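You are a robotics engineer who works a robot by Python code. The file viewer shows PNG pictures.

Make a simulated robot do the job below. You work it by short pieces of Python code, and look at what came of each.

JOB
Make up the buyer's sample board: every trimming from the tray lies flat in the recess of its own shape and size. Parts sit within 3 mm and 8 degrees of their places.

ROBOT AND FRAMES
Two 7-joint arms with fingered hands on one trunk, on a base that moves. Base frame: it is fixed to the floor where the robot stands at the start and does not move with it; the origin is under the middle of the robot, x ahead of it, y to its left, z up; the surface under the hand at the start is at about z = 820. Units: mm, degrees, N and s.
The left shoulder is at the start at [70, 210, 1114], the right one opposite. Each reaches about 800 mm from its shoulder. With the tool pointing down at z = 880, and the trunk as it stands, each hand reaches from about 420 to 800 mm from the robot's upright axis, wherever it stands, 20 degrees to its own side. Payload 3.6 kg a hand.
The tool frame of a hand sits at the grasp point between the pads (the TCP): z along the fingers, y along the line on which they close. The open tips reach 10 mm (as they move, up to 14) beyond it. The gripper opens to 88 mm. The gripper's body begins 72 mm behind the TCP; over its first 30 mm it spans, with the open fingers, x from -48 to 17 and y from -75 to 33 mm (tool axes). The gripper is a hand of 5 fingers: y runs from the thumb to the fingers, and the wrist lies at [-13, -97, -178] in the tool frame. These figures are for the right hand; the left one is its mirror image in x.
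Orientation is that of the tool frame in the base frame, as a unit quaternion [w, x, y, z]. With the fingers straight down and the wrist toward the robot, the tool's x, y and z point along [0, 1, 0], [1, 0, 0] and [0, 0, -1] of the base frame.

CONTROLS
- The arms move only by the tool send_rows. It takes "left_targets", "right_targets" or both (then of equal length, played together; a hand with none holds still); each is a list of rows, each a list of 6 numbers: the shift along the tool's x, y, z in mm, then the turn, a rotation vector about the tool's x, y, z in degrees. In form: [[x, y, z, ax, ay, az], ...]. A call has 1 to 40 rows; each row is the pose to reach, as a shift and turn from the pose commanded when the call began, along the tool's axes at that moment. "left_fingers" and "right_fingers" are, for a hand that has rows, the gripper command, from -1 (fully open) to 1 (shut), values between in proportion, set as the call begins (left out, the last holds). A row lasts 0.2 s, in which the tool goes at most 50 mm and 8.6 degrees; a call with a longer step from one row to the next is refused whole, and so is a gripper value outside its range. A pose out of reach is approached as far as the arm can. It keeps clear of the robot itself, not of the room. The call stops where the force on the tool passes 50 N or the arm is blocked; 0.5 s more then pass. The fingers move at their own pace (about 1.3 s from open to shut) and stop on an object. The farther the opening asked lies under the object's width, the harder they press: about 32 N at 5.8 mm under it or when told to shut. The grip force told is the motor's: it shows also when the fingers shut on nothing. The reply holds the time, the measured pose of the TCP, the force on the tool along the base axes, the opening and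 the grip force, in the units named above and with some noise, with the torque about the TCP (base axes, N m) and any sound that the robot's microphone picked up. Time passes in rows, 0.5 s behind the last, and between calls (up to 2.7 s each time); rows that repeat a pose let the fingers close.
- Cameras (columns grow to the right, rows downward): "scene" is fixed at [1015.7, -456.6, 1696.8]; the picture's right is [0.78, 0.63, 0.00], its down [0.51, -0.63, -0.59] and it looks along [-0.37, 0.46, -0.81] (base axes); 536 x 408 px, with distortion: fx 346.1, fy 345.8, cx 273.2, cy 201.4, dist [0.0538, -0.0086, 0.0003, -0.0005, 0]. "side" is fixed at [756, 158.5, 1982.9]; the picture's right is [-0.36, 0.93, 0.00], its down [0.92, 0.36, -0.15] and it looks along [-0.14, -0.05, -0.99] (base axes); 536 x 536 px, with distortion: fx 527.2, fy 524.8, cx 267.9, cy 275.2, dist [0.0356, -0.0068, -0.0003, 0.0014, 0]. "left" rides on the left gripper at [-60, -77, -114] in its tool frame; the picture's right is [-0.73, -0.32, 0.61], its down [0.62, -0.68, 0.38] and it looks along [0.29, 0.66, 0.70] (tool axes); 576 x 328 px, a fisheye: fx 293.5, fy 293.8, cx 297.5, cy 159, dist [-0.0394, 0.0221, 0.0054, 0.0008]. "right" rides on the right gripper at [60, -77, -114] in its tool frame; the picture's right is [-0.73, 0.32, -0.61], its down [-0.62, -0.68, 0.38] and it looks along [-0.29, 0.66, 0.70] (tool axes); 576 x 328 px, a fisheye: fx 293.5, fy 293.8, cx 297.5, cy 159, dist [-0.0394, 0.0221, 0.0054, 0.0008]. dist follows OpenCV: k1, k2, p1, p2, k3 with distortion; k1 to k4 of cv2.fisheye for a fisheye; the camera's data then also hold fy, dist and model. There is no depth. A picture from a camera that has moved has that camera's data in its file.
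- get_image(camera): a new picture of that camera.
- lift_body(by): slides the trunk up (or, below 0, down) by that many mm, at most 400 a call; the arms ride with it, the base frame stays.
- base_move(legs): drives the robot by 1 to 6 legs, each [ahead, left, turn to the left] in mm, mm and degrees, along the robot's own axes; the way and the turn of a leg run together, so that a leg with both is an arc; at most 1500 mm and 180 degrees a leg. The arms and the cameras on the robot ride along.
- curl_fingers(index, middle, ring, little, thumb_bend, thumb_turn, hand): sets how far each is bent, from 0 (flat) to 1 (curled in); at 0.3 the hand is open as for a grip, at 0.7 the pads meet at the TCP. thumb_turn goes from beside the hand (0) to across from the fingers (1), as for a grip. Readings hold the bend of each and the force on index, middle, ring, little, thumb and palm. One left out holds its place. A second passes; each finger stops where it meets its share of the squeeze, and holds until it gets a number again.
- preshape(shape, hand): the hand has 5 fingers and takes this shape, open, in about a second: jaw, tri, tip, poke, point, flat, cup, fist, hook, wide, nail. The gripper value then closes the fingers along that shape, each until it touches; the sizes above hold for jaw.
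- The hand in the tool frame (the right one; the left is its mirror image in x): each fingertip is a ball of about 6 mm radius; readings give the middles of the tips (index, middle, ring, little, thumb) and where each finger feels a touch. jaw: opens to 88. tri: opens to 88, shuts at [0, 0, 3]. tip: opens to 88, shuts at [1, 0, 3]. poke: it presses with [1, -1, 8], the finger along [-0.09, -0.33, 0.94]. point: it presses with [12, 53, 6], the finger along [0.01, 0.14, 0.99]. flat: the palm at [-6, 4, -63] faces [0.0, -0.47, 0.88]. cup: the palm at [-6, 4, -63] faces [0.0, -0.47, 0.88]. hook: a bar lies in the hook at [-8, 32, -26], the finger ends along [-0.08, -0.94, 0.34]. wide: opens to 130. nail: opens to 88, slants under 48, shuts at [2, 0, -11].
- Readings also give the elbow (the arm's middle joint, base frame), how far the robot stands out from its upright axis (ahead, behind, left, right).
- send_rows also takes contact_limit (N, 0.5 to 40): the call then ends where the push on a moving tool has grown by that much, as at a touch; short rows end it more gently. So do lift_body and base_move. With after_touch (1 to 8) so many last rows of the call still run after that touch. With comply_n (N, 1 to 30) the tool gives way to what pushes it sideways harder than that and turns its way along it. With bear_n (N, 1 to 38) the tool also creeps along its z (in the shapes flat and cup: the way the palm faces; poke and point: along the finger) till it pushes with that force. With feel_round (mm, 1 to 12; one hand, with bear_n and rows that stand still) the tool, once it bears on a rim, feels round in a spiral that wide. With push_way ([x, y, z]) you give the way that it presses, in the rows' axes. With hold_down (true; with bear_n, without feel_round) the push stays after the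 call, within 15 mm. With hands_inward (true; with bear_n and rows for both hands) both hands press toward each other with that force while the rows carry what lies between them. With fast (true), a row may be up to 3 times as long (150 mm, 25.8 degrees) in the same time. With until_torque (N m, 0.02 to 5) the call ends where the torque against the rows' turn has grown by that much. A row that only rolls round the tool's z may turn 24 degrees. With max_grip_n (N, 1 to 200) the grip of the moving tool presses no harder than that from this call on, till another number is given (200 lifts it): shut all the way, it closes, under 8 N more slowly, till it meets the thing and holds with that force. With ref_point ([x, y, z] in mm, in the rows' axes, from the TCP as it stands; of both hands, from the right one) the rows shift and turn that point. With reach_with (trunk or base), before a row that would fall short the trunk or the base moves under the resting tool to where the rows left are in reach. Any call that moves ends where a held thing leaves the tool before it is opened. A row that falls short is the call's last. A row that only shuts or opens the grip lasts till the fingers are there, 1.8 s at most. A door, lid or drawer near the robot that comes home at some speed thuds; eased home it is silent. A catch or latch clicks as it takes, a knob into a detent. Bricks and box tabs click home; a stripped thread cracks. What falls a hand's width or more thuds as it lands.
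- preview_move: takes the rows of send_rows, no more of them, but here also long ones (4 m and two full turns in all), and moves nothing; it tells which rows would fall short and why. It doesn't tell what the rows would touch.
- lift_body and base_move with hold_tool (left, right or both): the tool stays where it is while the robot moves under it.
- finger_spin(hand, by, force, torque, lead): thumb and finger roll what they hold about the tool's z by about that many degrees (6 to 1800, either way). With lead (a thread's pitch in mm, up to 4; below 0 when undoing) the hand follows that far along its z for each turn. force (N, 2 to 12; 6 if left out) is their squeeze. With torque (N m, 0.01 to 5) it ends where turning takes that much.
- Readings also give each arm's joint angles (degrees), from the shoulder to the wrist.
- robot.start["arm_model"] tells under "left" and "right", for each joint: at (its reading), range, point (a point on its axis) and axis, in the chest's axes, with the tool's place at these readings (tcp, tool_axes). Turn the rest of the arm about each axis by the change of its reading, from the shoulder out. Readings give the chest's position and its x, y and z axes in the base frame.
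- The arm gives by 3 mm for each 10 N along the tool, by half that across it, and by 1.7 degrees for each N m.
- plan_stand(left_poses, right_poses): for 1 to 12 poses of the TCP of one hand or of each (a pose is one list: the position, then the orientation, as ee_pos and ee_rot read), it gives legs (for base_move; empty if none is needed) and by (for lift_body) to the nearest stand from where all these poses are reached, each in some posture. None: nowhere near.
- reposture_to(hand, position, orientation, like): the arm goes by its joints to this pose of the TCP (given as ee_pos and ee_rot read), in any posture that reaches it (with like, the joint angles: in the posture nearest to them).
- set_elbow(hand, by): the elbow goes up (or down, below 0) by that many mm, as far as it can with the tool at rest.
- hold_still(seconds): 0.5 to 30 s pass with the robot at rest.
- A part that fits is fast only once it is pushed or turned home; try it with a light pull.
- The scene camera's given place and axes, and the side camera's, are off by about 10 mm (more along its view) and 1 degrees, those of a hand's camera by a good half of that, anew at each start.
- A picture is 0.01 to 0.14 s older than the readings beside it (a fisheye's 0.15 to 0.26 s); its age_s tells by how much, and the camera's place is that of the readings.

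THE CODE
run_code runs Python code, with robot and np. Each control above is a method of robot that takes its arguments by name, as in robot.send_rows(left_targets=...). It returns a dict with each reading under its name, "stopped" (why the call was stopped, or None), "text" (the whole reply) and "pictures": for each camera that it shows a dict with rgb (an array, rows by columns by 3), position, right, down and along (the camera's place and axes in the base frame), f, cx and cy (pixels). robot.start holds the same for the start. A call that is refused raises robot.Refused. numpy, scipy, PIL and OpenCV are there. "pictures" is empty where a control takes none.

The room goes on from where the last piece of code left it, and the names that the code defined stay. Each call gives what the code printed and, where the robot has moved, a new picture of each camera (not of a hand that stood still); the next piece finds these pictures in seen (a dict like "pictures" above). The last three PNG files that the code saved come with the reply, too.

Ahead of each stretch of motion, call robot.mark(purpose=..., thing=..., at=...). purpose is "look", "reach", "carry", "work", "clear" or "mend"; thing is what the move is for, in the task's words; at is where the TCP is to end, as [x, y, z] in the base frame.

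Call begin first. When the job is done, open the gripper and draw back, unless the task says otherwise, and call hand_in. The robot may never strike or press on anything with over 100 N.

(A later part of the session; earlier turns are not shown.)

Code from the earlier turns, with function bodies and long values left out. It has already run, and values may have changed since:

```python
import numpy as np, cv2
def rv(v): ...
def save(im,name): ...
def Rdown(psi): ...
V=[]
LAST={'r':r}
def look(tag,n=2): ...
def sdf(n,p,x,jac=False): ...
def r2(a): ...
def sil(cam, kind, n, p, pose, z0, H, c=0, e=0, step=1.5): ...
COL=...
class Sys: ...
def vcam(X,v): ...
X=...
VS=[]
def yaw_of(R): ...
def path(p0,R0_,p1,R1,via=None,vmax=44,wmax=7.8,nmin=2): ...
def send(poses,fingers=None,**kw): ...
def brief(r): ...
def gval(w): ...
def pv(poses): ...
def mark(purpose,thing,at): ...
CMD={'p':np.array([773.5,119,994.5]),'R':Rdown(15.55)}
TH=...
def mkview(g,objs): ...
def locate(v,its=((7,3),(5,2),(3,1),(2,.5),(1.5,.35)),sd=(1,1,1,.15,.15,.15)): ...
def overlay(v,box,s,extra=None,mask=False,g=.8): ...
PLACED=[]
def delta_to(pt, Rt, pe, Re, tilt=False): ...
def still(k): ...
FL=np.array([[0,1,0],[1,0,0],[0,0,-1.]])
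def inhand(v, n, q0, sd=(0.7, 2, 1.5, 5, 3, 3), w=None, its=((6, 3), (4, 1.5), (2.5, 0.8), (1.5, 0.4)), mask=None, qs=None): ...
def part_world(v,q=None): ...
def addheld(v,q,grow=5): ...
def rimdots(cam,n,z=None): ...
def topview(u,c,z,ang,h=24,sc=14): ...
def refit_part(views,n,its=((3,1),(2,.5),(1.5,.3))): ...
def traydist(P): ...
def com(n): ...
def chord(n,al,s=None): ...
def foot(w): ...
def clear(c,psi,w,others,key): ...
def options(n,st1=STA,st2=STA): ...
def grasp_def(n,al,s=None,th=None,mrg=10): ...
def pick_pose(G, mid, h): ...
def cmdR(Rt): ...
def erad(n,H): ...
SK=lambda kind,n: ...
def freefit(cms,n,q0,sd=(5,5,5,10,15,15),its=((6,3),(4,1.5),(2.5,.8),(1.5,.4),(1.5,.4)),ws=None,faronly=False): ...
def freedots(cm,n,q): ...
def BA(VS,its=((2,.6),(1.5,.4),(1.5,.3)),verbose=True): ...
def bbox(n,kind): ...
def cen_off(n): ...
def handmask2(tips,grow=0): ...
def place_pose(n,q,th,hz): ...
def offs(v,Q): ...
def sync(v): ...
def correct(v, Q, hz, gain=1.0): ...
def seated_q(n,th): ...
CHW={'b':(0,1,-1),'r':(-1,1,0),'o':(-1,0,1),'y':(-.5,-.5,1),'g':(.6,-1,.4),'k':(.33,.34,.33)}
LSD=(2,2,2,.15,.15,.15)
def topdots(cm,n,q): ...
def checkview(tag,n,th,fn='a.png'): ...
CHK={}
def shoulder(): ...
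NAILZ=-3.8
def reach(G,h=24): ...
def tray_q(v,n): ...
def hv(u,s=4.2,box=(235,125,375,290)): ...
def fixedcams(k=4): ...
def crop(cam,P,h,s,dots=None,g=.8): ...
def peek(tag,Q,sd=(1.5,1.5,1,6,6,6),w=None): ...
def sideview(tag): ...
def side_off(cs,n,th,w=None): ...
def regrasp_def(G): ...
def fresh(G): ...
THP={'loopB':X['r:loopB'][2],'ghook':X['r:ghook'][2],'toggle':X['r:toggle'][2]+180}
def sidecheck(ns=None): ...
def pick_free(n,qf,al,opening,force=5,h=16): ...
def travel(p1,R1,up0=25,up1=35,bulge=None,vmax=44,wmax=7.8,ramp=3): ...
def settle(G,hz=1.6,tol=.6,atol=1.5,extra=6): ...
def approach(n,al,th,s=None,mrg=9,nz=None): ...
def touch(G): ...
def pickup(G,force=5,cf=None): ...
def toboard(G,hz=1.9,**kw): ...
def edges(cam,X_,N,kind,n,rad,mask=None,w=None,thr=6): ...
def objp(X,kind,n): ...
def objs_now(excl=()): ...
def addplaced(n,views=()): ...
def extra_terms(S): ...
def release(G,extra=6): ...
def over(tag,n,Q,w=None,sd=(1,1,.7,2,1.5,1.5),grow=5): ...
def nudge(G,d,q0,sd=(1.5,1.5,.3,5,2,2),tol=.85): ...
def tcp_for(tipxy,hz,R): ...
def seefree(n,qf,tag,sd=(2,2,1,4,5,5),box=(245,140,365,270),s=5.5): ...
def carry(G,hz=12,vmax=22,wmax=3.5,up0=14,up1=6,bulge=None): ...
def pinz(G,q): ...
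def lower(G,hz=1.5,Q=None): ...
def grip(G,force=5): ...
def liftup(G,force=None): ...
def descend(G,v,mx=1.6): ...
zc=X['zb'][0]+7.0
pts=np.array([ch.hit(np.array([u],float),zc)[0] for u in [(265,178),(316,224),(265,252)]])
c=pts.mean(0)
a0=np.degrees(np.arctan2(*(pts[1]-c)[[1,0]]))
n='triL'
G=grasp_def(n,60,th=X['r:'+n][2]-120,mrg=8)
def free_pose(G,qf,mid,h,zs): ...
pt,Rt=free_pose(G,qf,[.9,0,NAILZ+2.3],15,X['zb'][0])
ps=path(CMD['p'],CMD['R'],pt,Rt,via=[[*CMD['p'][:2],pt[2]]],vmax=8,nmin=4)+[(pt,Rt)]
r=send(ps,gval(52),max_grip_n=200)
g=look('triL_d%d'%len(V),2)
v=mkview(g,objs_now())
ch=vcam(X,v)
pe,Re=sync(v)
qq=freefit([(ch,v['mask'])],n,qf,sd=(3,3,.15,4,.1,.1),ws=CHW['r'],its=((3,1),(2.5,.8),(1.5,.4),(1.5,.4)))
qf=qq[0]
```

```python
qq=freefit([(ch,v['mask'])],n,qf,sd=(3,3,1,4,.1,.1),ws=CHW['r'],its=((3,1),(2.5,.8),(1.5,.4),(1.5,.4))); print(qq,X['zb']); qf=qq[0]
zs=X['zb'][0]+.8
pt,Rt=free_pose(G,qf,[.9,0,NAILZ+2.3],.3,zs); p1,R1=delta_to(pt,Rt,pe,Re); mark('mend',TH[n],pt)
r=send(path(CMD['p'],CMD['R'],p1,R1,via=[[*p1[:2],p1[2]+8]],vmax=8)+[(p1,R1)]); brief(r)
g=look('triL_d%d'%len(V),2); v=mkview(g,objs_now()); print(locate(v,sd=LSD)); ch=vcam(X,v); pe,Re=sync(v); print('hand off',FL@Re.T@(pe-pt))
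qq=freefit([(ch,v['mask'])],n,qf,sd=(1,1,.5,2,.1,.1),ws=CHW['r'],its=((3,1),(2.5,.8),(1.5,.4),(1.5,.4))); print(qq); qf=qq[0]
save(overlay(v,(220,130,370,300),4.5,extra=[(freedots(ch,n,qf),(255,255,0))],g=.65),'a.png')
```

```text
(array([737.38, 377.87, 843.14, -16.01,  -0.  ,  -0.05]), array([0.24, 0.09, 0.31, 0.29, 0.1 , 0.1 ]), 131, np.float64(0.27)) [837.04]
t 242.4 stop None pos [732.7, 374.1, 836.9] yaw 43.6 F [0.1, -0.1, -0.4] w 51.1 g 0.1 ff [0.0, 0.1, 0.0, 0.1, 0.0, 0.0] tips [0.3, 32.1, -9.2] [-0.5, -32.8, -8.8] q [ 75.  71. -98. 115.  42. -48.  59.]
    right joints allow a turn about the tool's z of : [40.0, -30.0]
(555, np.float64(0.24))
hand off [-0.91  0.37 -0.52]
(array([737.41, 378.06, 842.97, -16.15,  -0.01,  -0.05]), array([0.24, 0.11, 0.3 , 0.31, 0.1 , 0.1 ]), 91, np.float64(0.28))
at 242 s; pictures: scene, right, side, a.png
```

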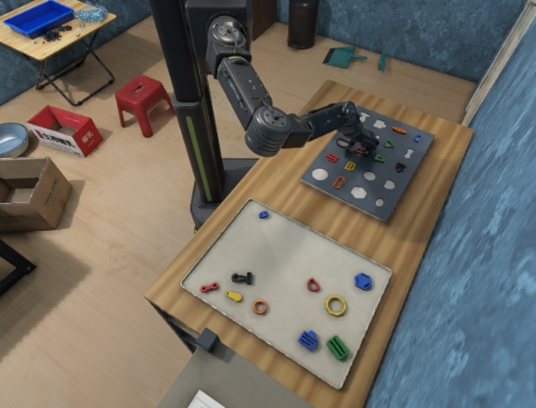

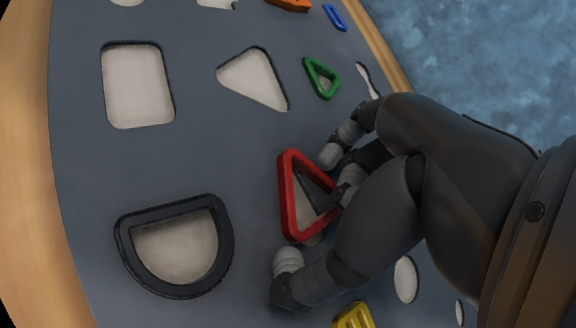

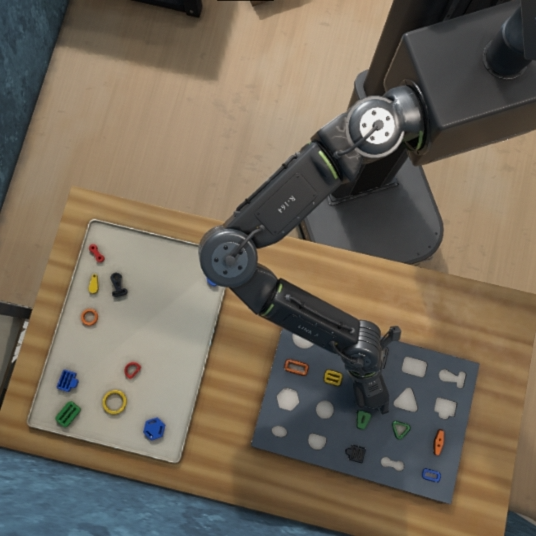

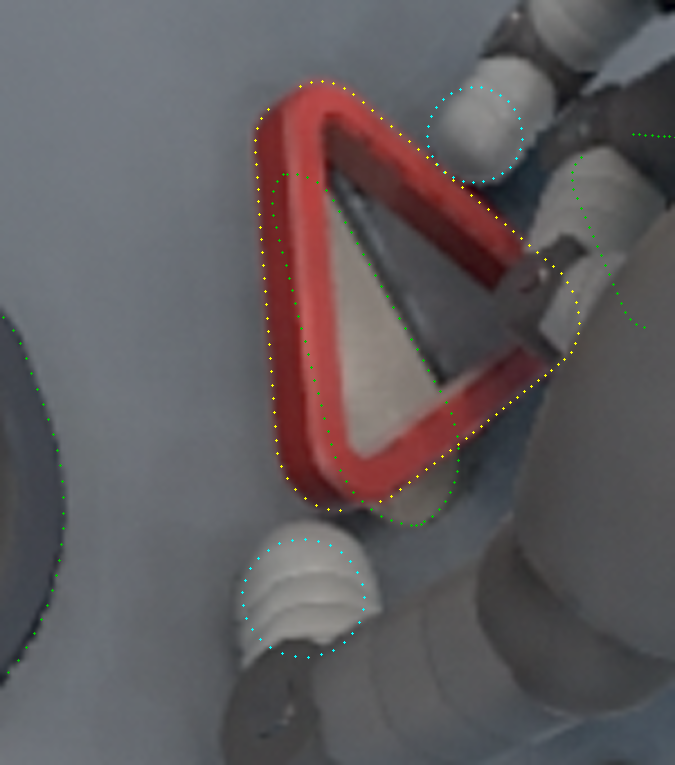

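```python
qf=np.array([738.5,378.25,841.5,-16.1,0,0])
r=send(still(5),gval(46.5),bear_n=2.5,max_grip_n=5); brief(r)
r=send(still(1),1.0,bear_n=3,max_grip_n=4); brief(r)
def heldfit(G,tag,q0,sd,its=((4,1.5),(2.5,.8),(1.5,.4),(1.5,.4))):
    n=G['n']; g=look(n+tag+'%d'%len(V),2); v=mkview(g,objs_now()); v['held']=n; addheld(v,q0,8); l=locate(v,sd=LSD); pe,Re=sync(v)
    q=inhand(v,n,q0,sd=sd,mask=v['hmask'],w=CHW[COL[n]],its=its); print(tag,l,q[0],q[2:],'tcp',pe); return v
pe,Re=CMD['p'],CMD['R']
q0=np.array([5.0,.5,8.8,-60,0,0])
v=heldfit(G,'_c',q0,(3,2,.2,6,2,2)); G['vc']=v
save(hv(v),'a.png')
```

```text
t 244.1 stop None pos [734.9, 374.4, 833.7] yaw 43.6 F [0.3, -0.1, 2.5] w 45.9 g 0.0 ff [0.1, 0.0, 0.0, 0.0, 2.0, 0.1] tips [-0.3, 29.0, -11.1] [0.0, -28.7, -11.4] q [ 74.  71. -98. 115.  42. -47.  59.]
    left_mean force : [-0.06, -0.2, 0.0]
    right_mean force : [0.4, 0.01, 1.09]
    right_touch : [None, None, None, None, [-3.5, -26.1, -4.2]]
    right joints allow a turn about the tool's z of : [40.0, -30.0]
t 245.3 stop None pos [734.4, 374.9, 832.6] yaw 43.6 F [-0.2, 0.8, 3.2] w 41.8 g 4.0 ff [6.3, 0.0, 0.0, 0.0, 3.6, 0.1] tips [1.0, 26.7, -10.8] [0.7, -25.6, -11.6] q [ 74.  71. -98. 115.  42. -47.  59.]
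    right_touch : [[1.7, 23.7, -8.6], None, None, None, [1.1, -22.2, -10.9]]
    right joints allow a turn about the tool's z of : [40.0, -30.0]
_c (472, np.float64(0.24)) [  6.51   1.29   8.87 -58.31   0.64  -1.18] (72, np.float64(0.18)) tcp [734.04 373.24 832.74]
at 245 s; pictures: scene, right, side, a.png
```

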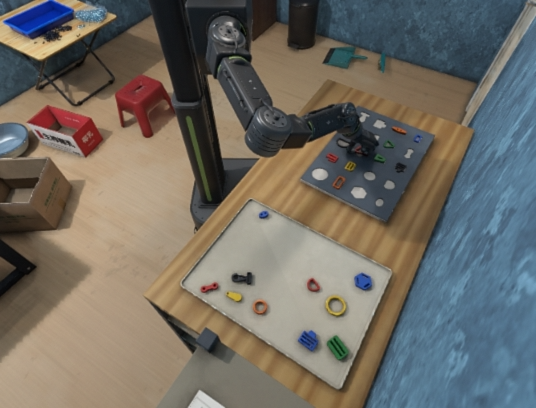

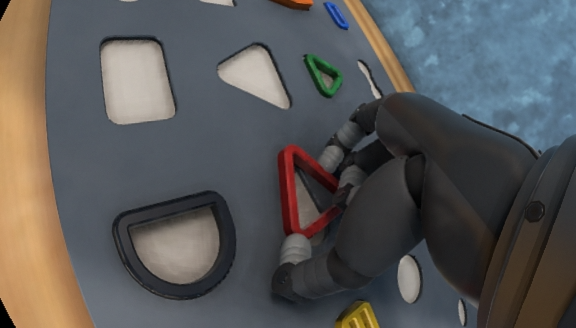

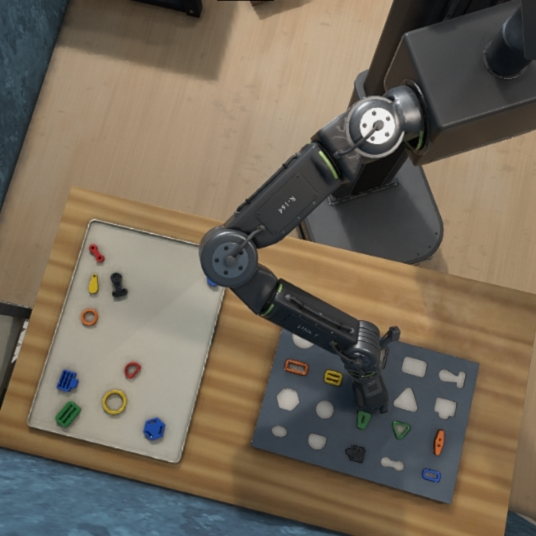

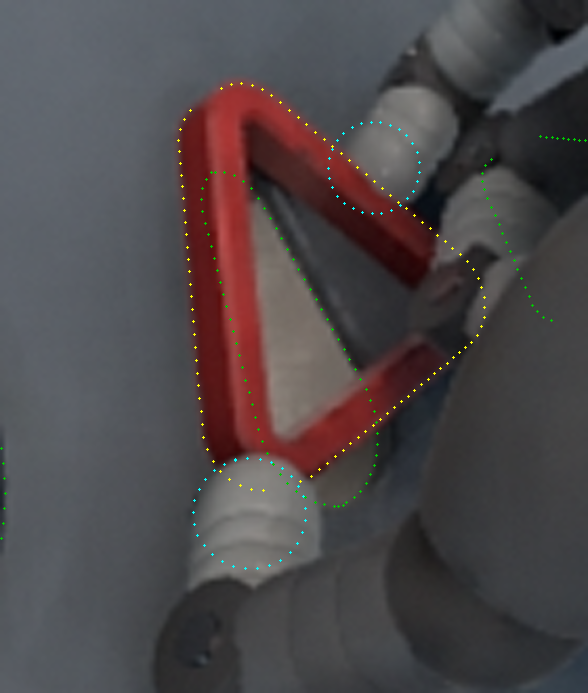

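```python
Q=v['q'].copy(); Q[2]=8.6; Q[0]+=.2; G['Q']=Q; G['vl']=v
pt,Rt=place_pose(n,Q,G['th'],8); p0=CMD['p'].copy()
ps=[(p0+[0,0,z],CMD['R']) for z in (4,8)]
ps+=path(p0+[0,0,8],CMD['R'],pt,Rt,via=[(p0+pt)/2+[0,0,6]],vmax=12,wmax=3.5,ramp=4)+[(pt,Rt)]; print(len(ps),pv(ps)[:60])
mark('carry',TH[n],pt); r=send(ps,max_grip_n=3.5); brief(r)
if not r['stopped']:
    v=over(n+'_ph',n,G['Q'],sd=(1.2,2,.2,4.5,2.5,2.5)); G['vp']=v
    v2=lower(G,2.2); bx=(220,125,375,300); save(np.hstack([hv(v,3.5,bx),hv(v2,3.5,bx)]),'a.png')
```

```text
19 every row is in reach
t 249.3 stop None pos [727.0, 454.8, 839.8] yaw 3.6 F [-0.2, 0.0, -0.1] w 41.3 g 3.4 ff [3.1, 0.0, 0.0, 0.0, 3.0, 0.1] tips [0.0, 27.2, -11.3] [-0.1, -25.3, -10.6] q [  82.   46. -104.  106.   41.  -81.  107.]
    right_touch : [[0.7, 22.9, -11.4], None, None, None, [1.3, -22.2, -10.7]]
    right joints allow a turn about the tool's z of : [70.0, -70.0]
loc (496, np.float64(0.33)) inhand [  5.79   1.34   8.64 -57.17   1.24  -2.06] (76, np.float64(0.14)) offset (x,y,height,turn) [-1.03  0.67  6.95  1.13]
t 250.2 stop None pos [726.6, 453.2, 836.0] yaw 2.6 F [-0.4, 0.8, 0.0] w 41.3 g 3.0 ff [3.0, 0.1, 0.1, 0.1, 3.0, 0.1] tips [0.0, 27.2, -11.3] [-0.1, -25.3, -10.6] q [  85.   45. -109.  106.   43.  -79.  109.]
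    right_touch : [[-0.2, 22.9, -10.8], None, None, None, [1.3, -22.0, -10.8]]
    right joints allow a turn about the tool's z of : [70.0, -70.0]
loc (475, np.float64(0.3)) inhand [  5.73   1.36   8.66 -56.85   1.52  -2.33] (76, np.float64(0.15)) offset (x,y,height,turn) [-0.27 -0.01  3.37  0.21]
at 250 s; pictures: scene, right, side, a.png
```

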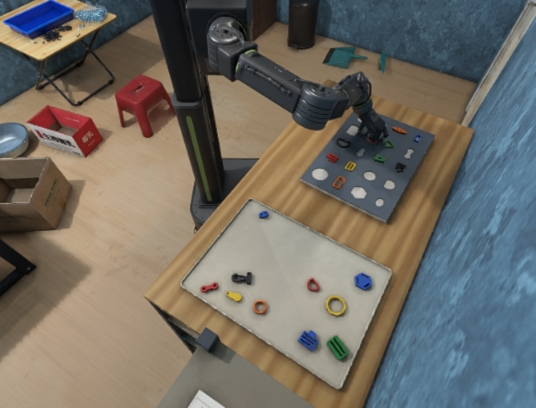

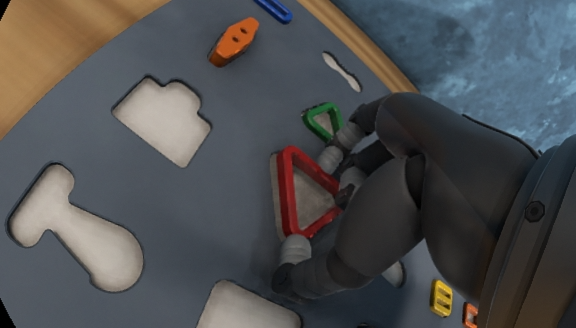

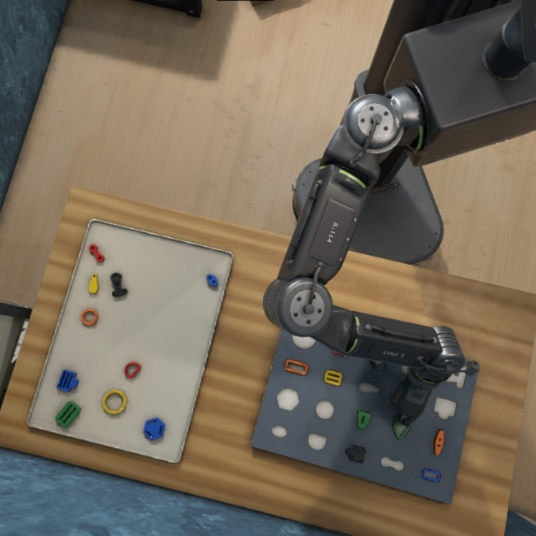

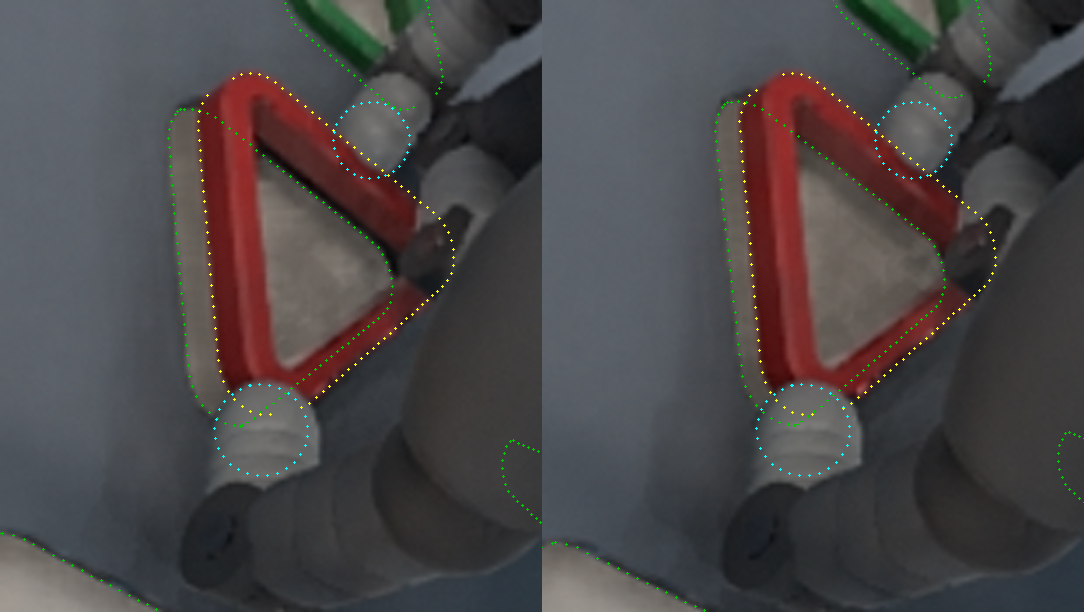

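```python
v=settle(G,hz=1.4,extra=3.5)
```

```text
t 251.1 stop None pos [727.6, 453.8, 833.2] yaw 2.1 F [0.4, 1.0, 1.9] w 41.3 g 3.8 ff [5.4, 0.1, 0.1, 0.0, 3.5, 0.0] tips [0.0, 27.2, -11.3] [1.6, -26.3, -12.3] q [  87.   44. -111.  106.   44.  -78.  111.]
    right_touch : [[0.9, 23.0, -9.0], None, None, None, [1.8, -22.0, -12.6]]
    right joints allow a turn about the tool's z of : [70.0, -70.0]
loc (440, np.float64(0.31)) inhand [  5.63   1.49   8.68 -56.92   2.1   -2.96] (76, np.float64(0.18)) offset (x,y,height,turn) [ 0.07  0.06  1.24 -0.11]
t 253.4 stop None pos [729.1, 453.7, 858.1] yaw 2.1 F [0.4, -0.3, 0.0] w 47.5 g 0.0 ff [0.1, 0.0, 0.0, 0.0, 0.0, 0.0] tips [-0.3, 29.6, -11.6] [0.4, -30.7, -11.6] q [  93.   44. -115.  107.   48.  -78.  112.]
    right joints allow a turn about the tool's z of : [70.0, -70.0]
if seated: offset [ 0.95 -0.86] turn -2.4 (79, np.float64(0.97)) loc (496, np.float64(0.31)) (on the rim it would seem shifted by [ 1.71 -1.11] )
at 253 s; pictures: scene, right, side, a.png
```

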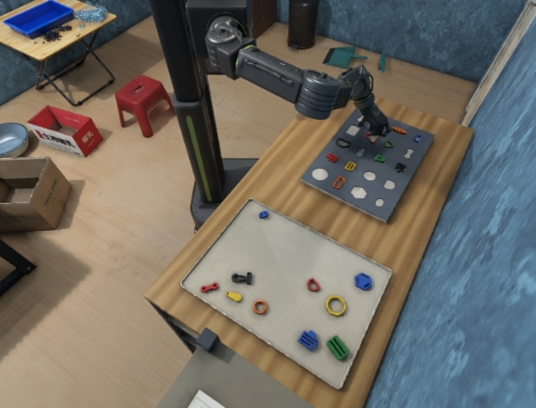

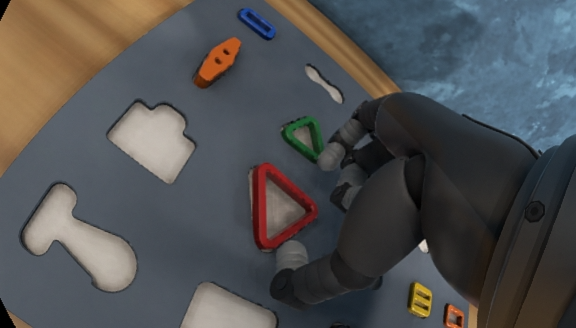

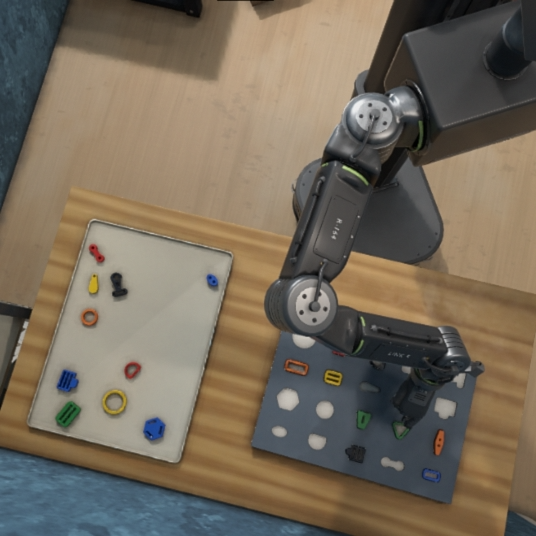

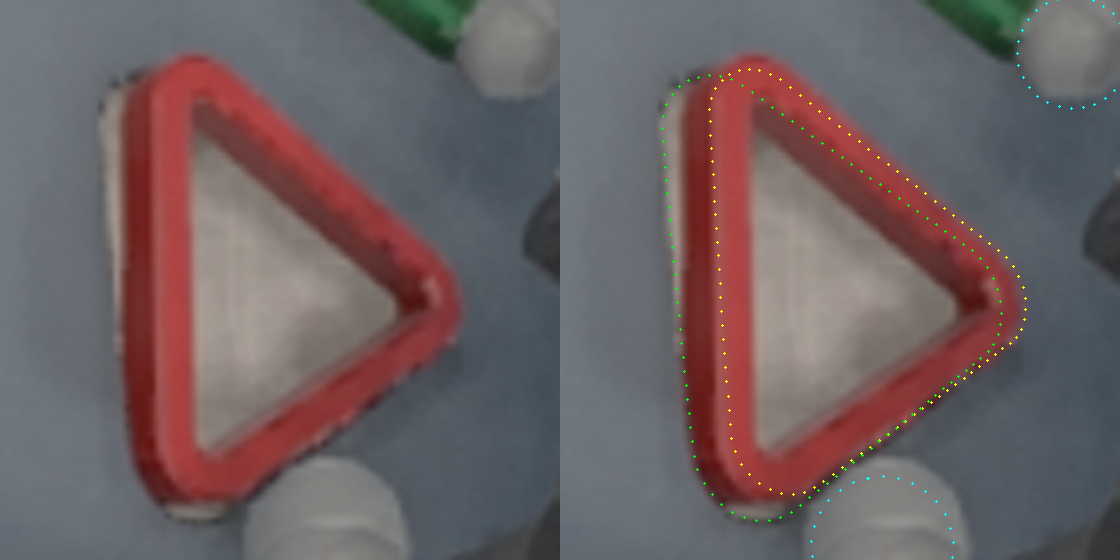

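```python
n='triL'; v=CHK[n]; ch=vcam(X,v); q0=seated_q(n,G['th']); print(q0)
ims=[]
for sdz,z in ((1,1.0),(.01,0)):
    q1=q0+[.8,0,z,-2,0,0]
    qq=freefit([(ch,v['mask'])],n,q1,sd=(3,3,sdz,5,6*sdz,6*sdz),ws=CHW[COL[n]],its=((4,1.5),(2.5,.8),(1.5,.4),(1.5,.3))); print(qq[0]-q0,qq[1],qq[2:])
    u2=dict(v); u2['objs']=[]
    ims.append(overlay(u2,(235,150,330,262),6.5,extra=[(freedots(ch,n,qq[0]),(255,255,0)),(rimdots(ch,n),(0,255,0))],g=.65))
    if sdz==1: qf=qq[0]
save(np.hstack(ims),'a.png')
```

```text
[732.89 454.79 838.32 -54.39   0.     0.  ]
[-0.76  0.43  2.46 -2.8   4.76 -1.33] [0.26 0.18 0.4  0.4  0.51 0.68] (144, np.float64(0.19))
[ 1.44 -0.18  0.   -5.9   0.01  0.  ] [0.09 0.09 0.01 0.36 0.06 0.06] (132, np.float64(0.47))
at 253 s; pictures: a.png
```

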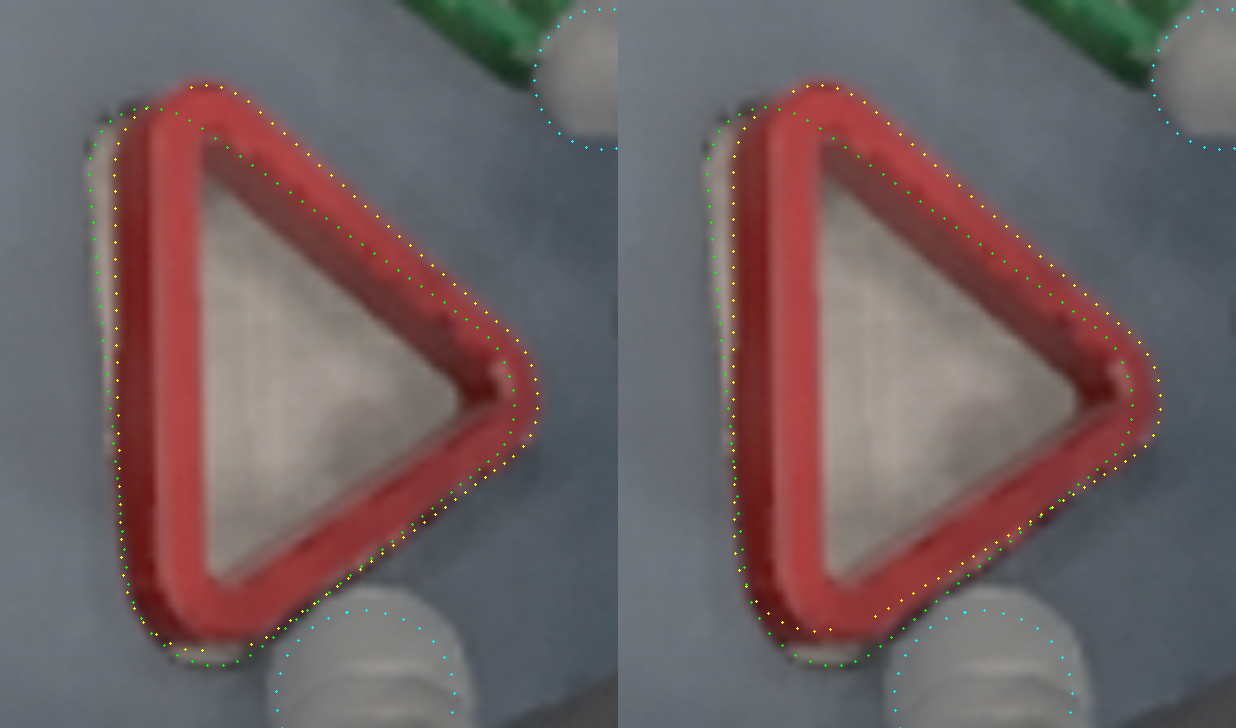

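```python
import copy
def posefit(v,n,pose,q0,sd,mask,sdb=.4,b0=.3,its=((3,1.),(2.5,.8),(1.5,.4),(1.5,.4)),ws=None,faronly=False):
    # pose(q) -> (middle, rotation) of the part in the world; an edge bias b (px) is fitted along
    cm=vcam(X,v); H,c=X['h:'+n]; e=erad(n,H); p=X['t:'+n]; q0=np.r_[np.array(q0,float),b0]; sd=np.r_[sd,sdb]; q=q0.copy(); ws=CHW[COL[n]] if ws is None else ws
    def cam_of(q):
        pw,Rp=pose(q[:6]); ct=copy.copy(cm); ct.p=Rp.T@(cm.p-(pw-Rp@[0,0,H/2])); ct.R=Rp.T@cm.R; return ct
    for rad,sc_ in its:
        cam=cam_of(q); P,N,fr,dz,ins=sil(cam,'p',n,p,np.zeros(3),0,H,c,e,step=1.)
        ok,uv,s,g=edges(cam,P,N,'p',n,rad,mask,w=ws)
        if faronly: ok&=fr>.5
        uv,z,s,ins=uv[ok],(fr*H+dz)[ok],s[ok],ins[ok]
        f=lambda q:(sdf(n,p,cam_of(q).hit(uv,z)[:,:2])[0]+c+ins)*s-.1-q[6]
        for it in range(3):
            r=f(q); J=np.stack([(f(q+np.eye(7)[i]*.02)-r)/.02 for i in range(7)],1); W=1/max(.5,sc_)**2/(1+(r/sc_)**2)
            A=(J*W[:,None]).T@J+np.diag(1/sd**2); q=q-np.linalg.solve(A,(J*W[:,None]).T@r+(q-q0)/sd**2)
    return q[:6],round(q[6],2),len(r),round(1.48*np.median(np.abs(r)),2),np.sqrt(np.diag(np.linalg.inv(A)))
wpose=lambda q:(q[:3],rv([q[4],q[5],0])@rv([0,0,q[3]]))
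qq=posefit(v,n,wpose,q0+[0,0,1.2,-3,3,0],(3,3,.7,5,4,4),v['mask']); print(qq[0]-q0,qq[1:])
for u,nm in ((G['vc'],'grip'),(G['vp'],'over')):
    a=posefit(u,n,lambda q:part_world(u,q),[6,1.3,8.6,-58,0,0],(2,2,.2,4,1.5,1.5),u['hmask']); print(nm,a[:4],offs(u,a[0]))
```

```text
[-0.1   0.01  1.45 -2.79  4.98 -0.72] (np.float64(0.38), 143, np.float64(0.22), array([0.37, 0.25, 0.57, 0.27, 0.35, 0.48, 0.15]))
grip (array([  6.71,   1.01,   8.63, -59.54,   0.15,   0.53]), np.float64(0.34), 73, np.float64(0.14)) [  5.27 -76.16   0.45  38.49]
over (array([  5.79,   1.41,   8.61, -58.72,   1.19,  -0.51]), np.float64(0.23), 76, np.float64(0.17)) [ 0.23 -0.02  1.17 -1.9 ]
at 253 s; pictures: none, as the robot has not moved
```

```python
PLACED.remove(n); VS[:]=[u for u in VS if u is not CHK[n]]
qf=qq[0]; c0=q0[:2]; nn=np.array([np.cos(np.radians(5.6)),np.sin(np.radians(5.6))]); tt=np.array([-nn[1],nn[0]])
flat=chord(n,60)[1]/2-np.linalg.norm(chord(n,60)[0]); print(flat)
TIPI=np.array([0,29.4,-11.2]); pe,Re=sync(CHK[n])
def tcp_for(tipxy,z,R):
    p=np.array([*tipxy,0])-R@TIPI; p[2]=X['zb'][0]+z; return p
startc=c0+nn*(flat+.9+6+2.)+tt*12; endc=c0+nn*(flat+5.0-.3)+tt*12
p1=tcp_for(startc,-2.0,Re); print(pe,p1)
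mark('mend',TH[n],p1)
r=send(path(CMD['p'],CMD['R'],p1,CMD['R'],via=[[*p1[:2],p1[2]+12]],vmax=10)+[(p1,CMD['R'])]); brief(r)
def seefree(n,qf,tag,sd=(2,2,.7,4,4,4),box=(235,125,365,270),s=5):
    g=look(tag+'%d'%len(V),2); v=mkview(g,objs_now([n])); l=locate(v,sd=LSD); ch=vcam(X,v); pe,Re=sync(v)
    qq=posefit(v,n,wpose,qf,sd,v['mask'],sdb=.15,b0=.35); print('loc',l,'part off',qq[0]-seated_q(n,THP[n]),qq[1:4])
    u2=dict(v); u2['objs']=[]
    save(overlay(u2,box,s,extra=[(freedots(ch,n,qq[0]),(255,255,0)),(rimdots(ch,n),(0,255,0))],g=.65),'a.png'); return v,qq[0],pe,Re
v,qf2,pe,Re=seefree(n,qf,n+'_m'); print('hand off',pe-p1)
```

```text
16.965698473266453
[727.2  452.95 857.09] [728.09 468.08 835.04]
t 255.0 stop None pos [728.7, 469.8, 835.4] yaw 2.1 F [0.6, -0.1, 0.4] w 47.5 g 0.0 ff [0.0, 0.0, 0.0, 0.0, 0.0, 0.0] tips [-0.3, 29.6, -11.6] [0.4, -30.7, -11.6] q [  92.   39. -119.  102.   48.  -74.  114.]
    right joints allow a turn about the tool's z of : [70.0, -70.0]
loc (435, np.float64(0.29)) part off [ 0.2   0.02  1.52 -1.01  4.49 -4.93] (np.float64(0.35), 48, np.float64(0.26))
hand off [ 0.57  0.12 -0.24]
at 255 s; pictures: scene, right, side, a.png
```

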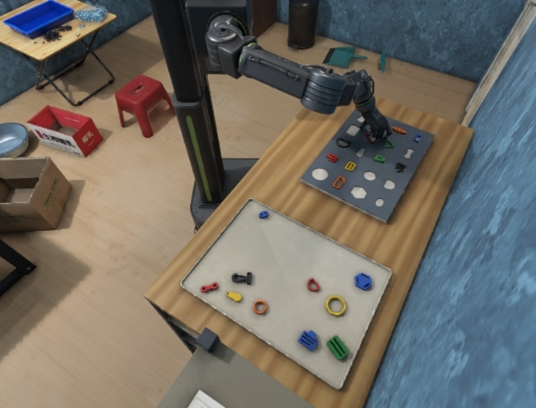

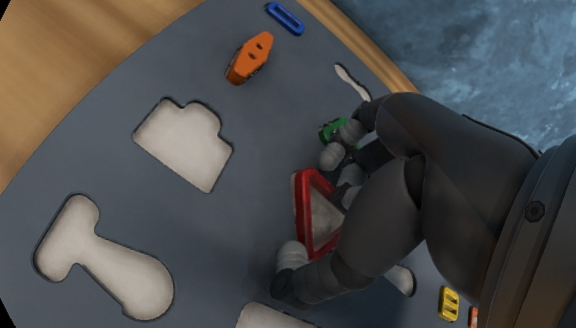

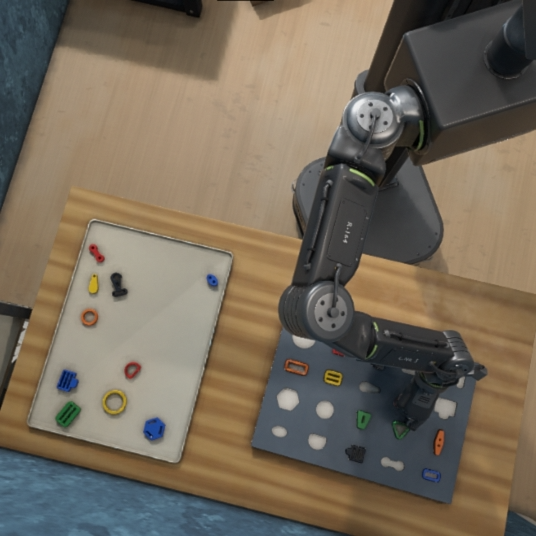

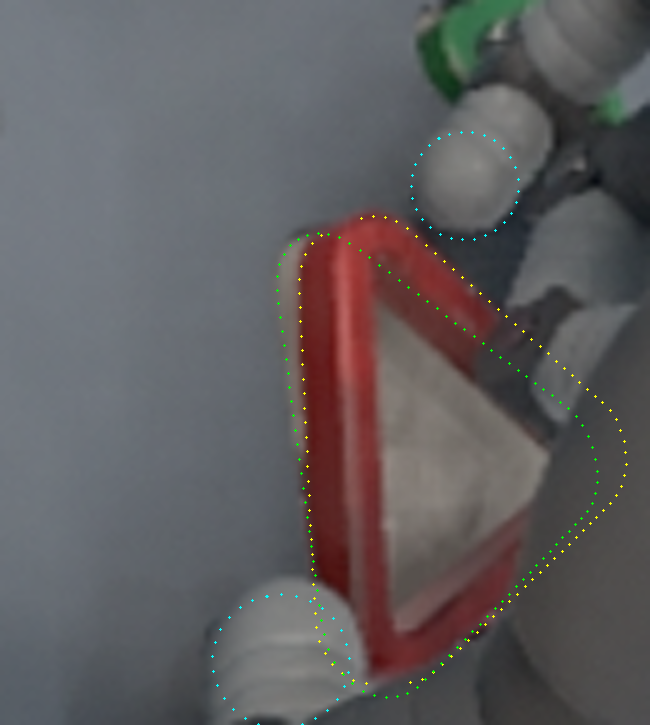

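```python
pb=tcp_for(endc,-2.2,Re); mark('mend',TH[n],pb); print(pb-pe)
r=send([(pe+(pb-pe)*t,CMD['R']) for t in (.4,.75,1,1,1)]); brief(r)
v,qf2,pe,Re=seefree(n,q0+[0,0,.5,0,1,0],n+'_m'); print('hand off',pe-pb)
```

```text
[-4.76 -0.55  0.04]
t 256.2 stop None pos [724.5, 467.4, 835.2] yaw 2.1 F [-0.1, 0.0, -0.7] w 47.5 g 0.0 ff [0.0, 0.0, 0.0, 0.1, 0.0, 0.1] tips [-0.3, 29.6, -11.6] [0.4, -30.7, -11.6] q [  92.   40. -119.  104.   47.  -75.  115.]
    left_mean force : [-0.13, 0.08, 0.48]
    right_mean force : [-0.22, 0.02, -0.03]
    right joints allow a turn about the tool's z of : [70.0, -70.0]
loc (418, np.float64(0.31)) part off [ 0.78 -0.33  0.89 -2.21  3.09 -2.76] (np.float64(0.38), 53, np.float64(0.35))
hand off [ 0.45  0.28 -0.48]
at 256 s; pictures: scene, right, side, a.png
```

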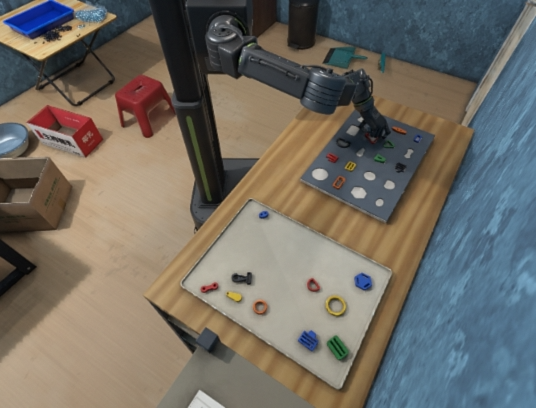

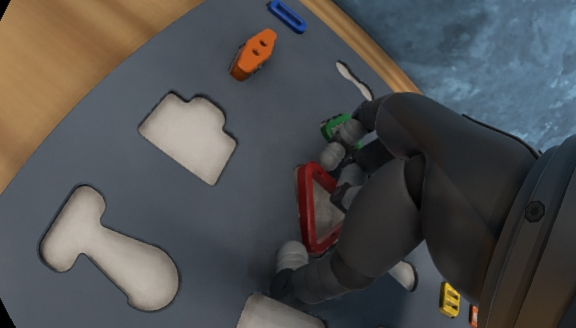

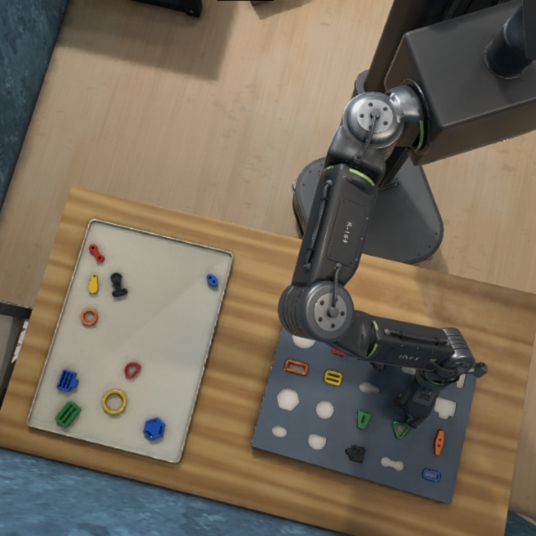

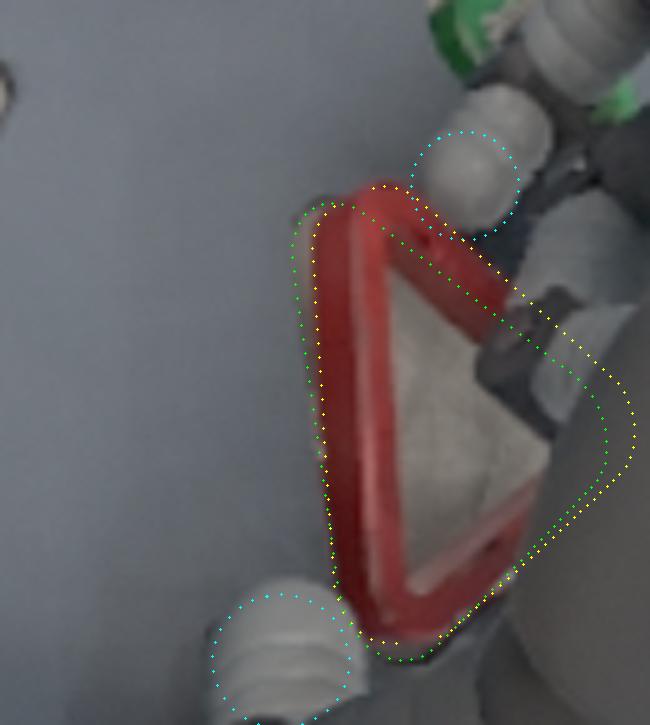

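```python
pb=pe+np.array([*(-nn*1.8),0]); mark('mend',TH[n],pb)
r=send([(pe+(pb-pe)*t,CMD['R']) for t in (.6,1,1,1)]); brief(r)
v,qf2,pe,Re=seefree(n,q0+[0,0,.5,0,1,0],n+'_m'); print('hand off',pe-pb)
```

```text
t 257.0 stop None pos [722.4, 468.7, 836.7] yaw 2.1 F [0.4, -0.1, -0.3] w 47.5 g 0.1 ff [0.1, 0.1, 0.0, 0.1, 0.1, 0.1] tips [-0.3, 29.6, -11.6] [0.4, -30.7, -11.6] q [  92.   40. -119.  104.   47.  -75.  115.]
    left_mean force : [0.41, 0.27, -0.19]
    right_mean force : [-0.02, 0.54, 0.25]
    right joints allow a turn about the tool's z of : [70.0, -70.0]
loc (415, np.float64(0.32)) part off [-0.08 -0.27  0.27 -1.07  0.4   2.07] (np.float64(0.27), 62, np.float64(0.16))
hand off [-0.49 -0.05  1.05]
at 257 s; pictures: scene, side, a.png
```

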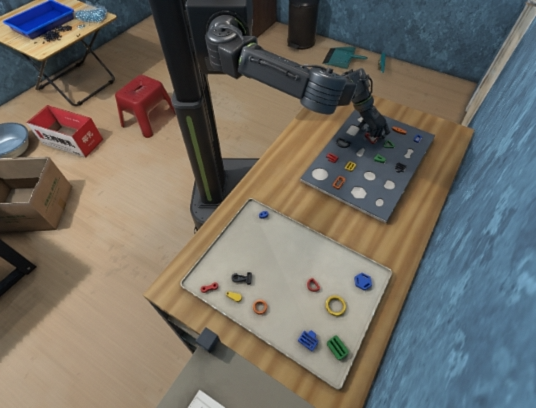

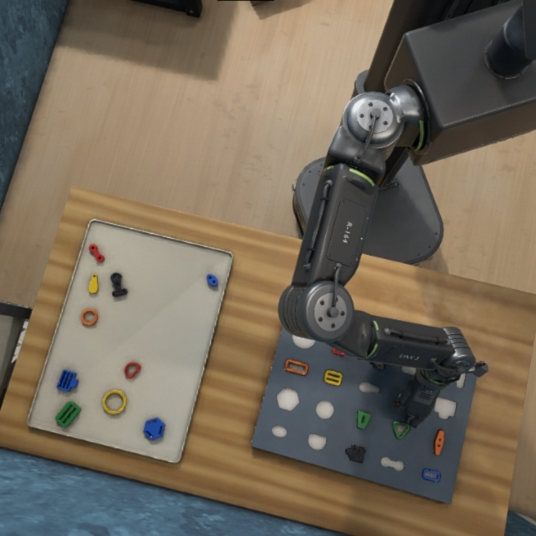

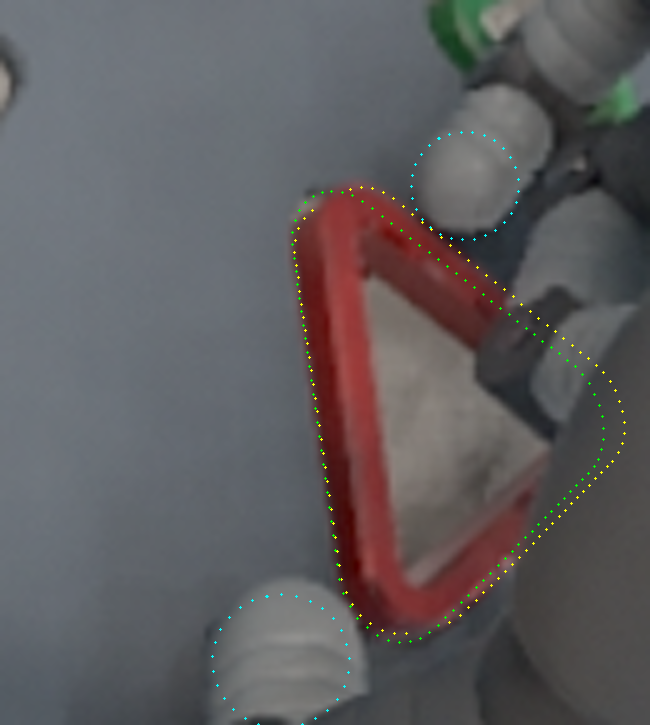

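```python
def liftcheck(n,th,off=(0,0)):
    p=CMD['p'].copy(); off=np.array([*off,0.]); mark('clear',TH[n],p+off+[0,0,24])
    r=send([(p+off*k+[0,0,z],CMD['R']) for z,k in ((5,0),(14,.3),(24,1),(24,1))]); brief(r)
    PLACED.append(n); v=checkview(n+'_r%d'%len(V),n,th); sync(v); print(addplaced(n,[v])); VS.append(v); seatfit(n); return v
def seatfit(n):
    v=CHK[n]; q0=seated_q(n,THP[n]); a=posefit(v,n,wpose,q0+[0,0,.3,0,0,0],(2,2,.8,4,4,4),v['mask'],sdb=.15,b0=.3,faronly=False); b=posefit(v,n,wpose,q0+[0,0,.3,0,0,0],(2,2,.8,4,4,4),v['mask'],sdb=.15,b0=.3,faronly=True)
    print('6-dof off',a[0]-q0,a[1:4],'| top edges only',b[0]-q0,b[1:4])
v=liftcheck(n,G['th'],-tt*8)
```

```text
t 258.2 stop None pos [723.6, 459.8, 860.3] yaw 2.1 F [0.2, 0.2, -0.5] w 47.5 g 0.0 ff [0.0, 0.1, 0.0, 0.0, 0.0, 0.0] tips [-0.3, 29.6, -11.6] [0.4, -30.7, -11.6] q [ 100.   40. -124.  108.   52.  -74.  116.]
    right joints allow a turn about the tool's z of : [70.0, -70.0]
if seated: offset [-0.75 -0.12] turn -1.3 (83, np.float64(0.15)) loc (501, np.float64(0.31)) (on the rim it would seem shifted by [ 1.77 -1.21] )
[-0.65 -0.21 -1.22]
6-dof off [-0.38 -0.16  0.12 -1.62 -0.37  3.03] (np.float64(0.14), 135, np.float64(0.15)) | top edges only [-0.78  0.19  0.23 -1.66 -0.65  2.26] (np.float64(0.27), 84, np.float64(0.15))
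at 258 s; pictures: scene, right, side, a.png
```

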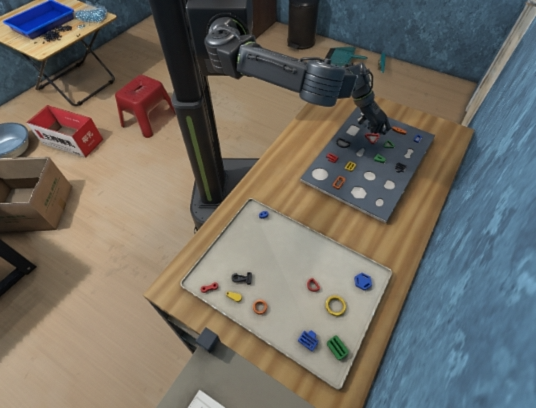

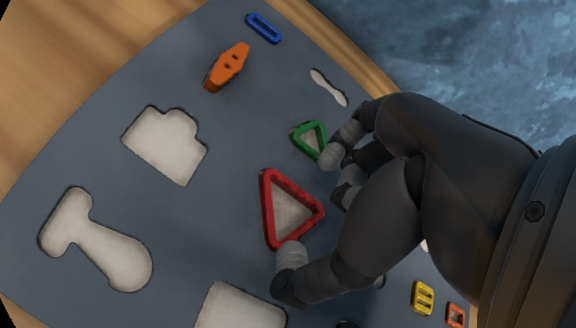

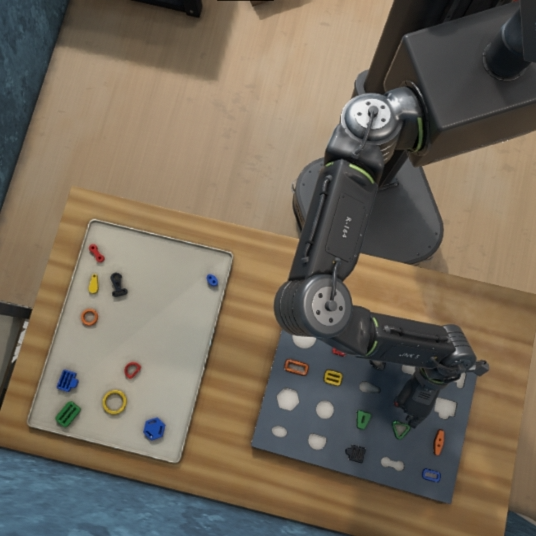

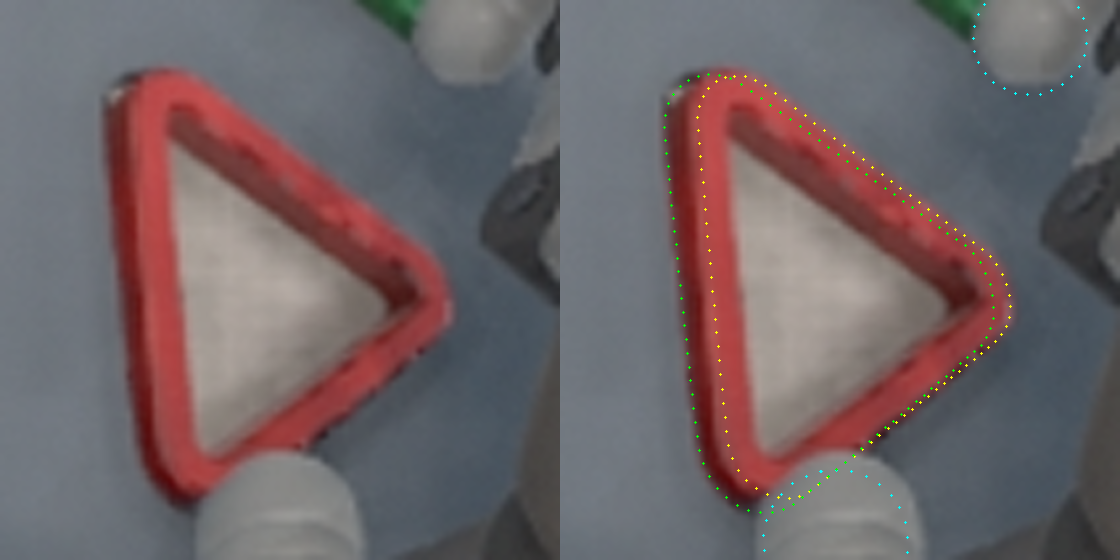

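```python
def refit(G,v,sdxy=1.5,sda=4):
    n=G['n']; q0=np.array(v['q'],float); q0[2]=G['Q'][2]; q0[4:]=G['Q'][4:]*.7
    a=posefit(v,n,lambda q:part_world(v,q),q0,(sdxy,sdxy,.15,sda,.9,.9),v['hmask'],sdb=.3,b0=.3 if COL[n]!='k' else 0.,its=((2.5,.8),(1.5,.4),(1.5,.4))); v['q']=a[0]
    print('  refit',a[:4],'offset',offs(v,a[0])); return v
def carry(G,hz=12,vmax=22,wmax=3.5,up0=14,up1=6,bulge=None):
    n=G['n']; pt,Rt=place_pose(n,G['Q'],G['th'],hz); ps=travel(pt,Rt,up0=up0,up1=up1,vmax=vmax,wmax=wmax,ramp=5,bulge=bulge)
    if ps is None: return None
    t0=LAST['r']['time_s']; mark('carry',TH[n],pt); r=send(ps); brief(r); print('rows',len(ps),'took %.1f'%(r['time_s']-t0-.5))
    if r['stopped']: return None
    v=over(n+'_ph',n,G['Q'],sd=(1.2,2,.2,4.5,2,2)); VS.append(v); G['vp']=v
    BA(VS,its=((1.5,.35),),verbose=False); return refit(G,v)
def lower(G,hz=1.5,Q=None):
    n=G['n']; v=G['vp']; Q=v['q'] if Q is None else Q; p1,R1=correct(v,Q,hz); mark('carry',TH[n],p1)
    dz=CMD['p'][2]-p1[2]
    r=send((path(CMD['p'],CMD['R'],p1,R1,via=[[*p1[:2],p1[2]+dz/2]],vmax=8) if dz>4 else [(p1,R1)])+[(p1,R1)]); brief(r)
    v=over(n+'_p',n,pinz(G,Q),sd=(1,1,.2,2,1.,1.)); G['vp']=v; return refit(G,v,1,2)
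def settle(G,hz=1.8,tol=.6,atol=1.2,extra=6):
    n=G['n']; v=G['vp']
    for i in range(3):
        o=offs(v,v['q'])
        if np.hypot(*o[:2])<(tol if i==0 else tol+.15) and abs(o[3])<atol and o[2]<3.: break
        if i==2: print('NOT ALIGNED'); save(hv(v,5),'a.png'); return None
        v=lower(G,min(hz,o[2]) if LAST['r']['right_contact_force'][2]<1.5 else o[2]+.5)
    sync(v); THP[n]=G['th']; v=release(G,extra); seatfit(n); return v
for m in ('dL','ladderK','trap','triS','rectO','sliderS'): print(m,end=' '); seatfit(m)
n='dS'; print(X['s:dS'],[ (al,chord(n,al)) for al in (0,90)])
```

```text
dL 6-dof off [-0.34 -0.84  0.89  1.16 -4.09  1.8 ] (np.float64(0.33), 120, np.float64(0.23)) | top edges only [-0.57 -1.03  0.23 -0.05  0.03  0.78] (np.float64(0.29), 66, np.float64(0.22))
ladderK 6-dof off [ 0.07 -0.34 -0.27  0.33  1.53  2.57] (np.float64(0.15), 95, np.float64(0.23)) | top edges only [-0.77  0.09  0.21  0.14  1.18 -0.3 ] (np.float64(0.27), 46, np.float64(0.16))
trap 6-dof off [ 0.21 -0.43 -0.58 -1.49 -1.44  1.72] (np.float64(0.11), 87, np.float64(0.18)) | top edges only [-0.85 -0.1   0.17 -0.42  0.24 -0.28] (np.float64(0.29), 34, np.float64(0.09))
triS 6-dof off [ 0.7  -0.27 -0.92  0.16 -1.26  0.86] (np.float64(0.01), 94, np.float64(0.36)) | top edges only [-2.08 -1.03  0.7  -0.35 -0.67 -3.03] (np.float64(0.42), 59, np.float64(0.23))
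rectO 6-dof off [-0.68  0.53  0.25  0.53  0.32  4.16] (np.float64(0.3), 105, np.float64(0.28)) | top edges only [-1.29  1.14  0.19  0.25 -0.79 -1.84] (np.float64(0.3), 52, np.float64(0.49))
sliderS 6-dof off [-0.07  0.17  0.77  0.59  0.55 -0.04] (np.float64(0.37), 84, np.float64(0.12)) | top edges only [ 0.13  0.58  0.49 -1.58 -2.51 -0.13] (np.float64(0.33), 41, np.float64(0.09))
[14.76 18.15 18.15  7.02] [(0, (array([0.4, 0. ]), np.float64(27.000000000000384))), (90, (array([-1.1,  0. ]), np.float64(34.200000000000486)))]
at 258 s; pictures: none, as the robot has not moved
```

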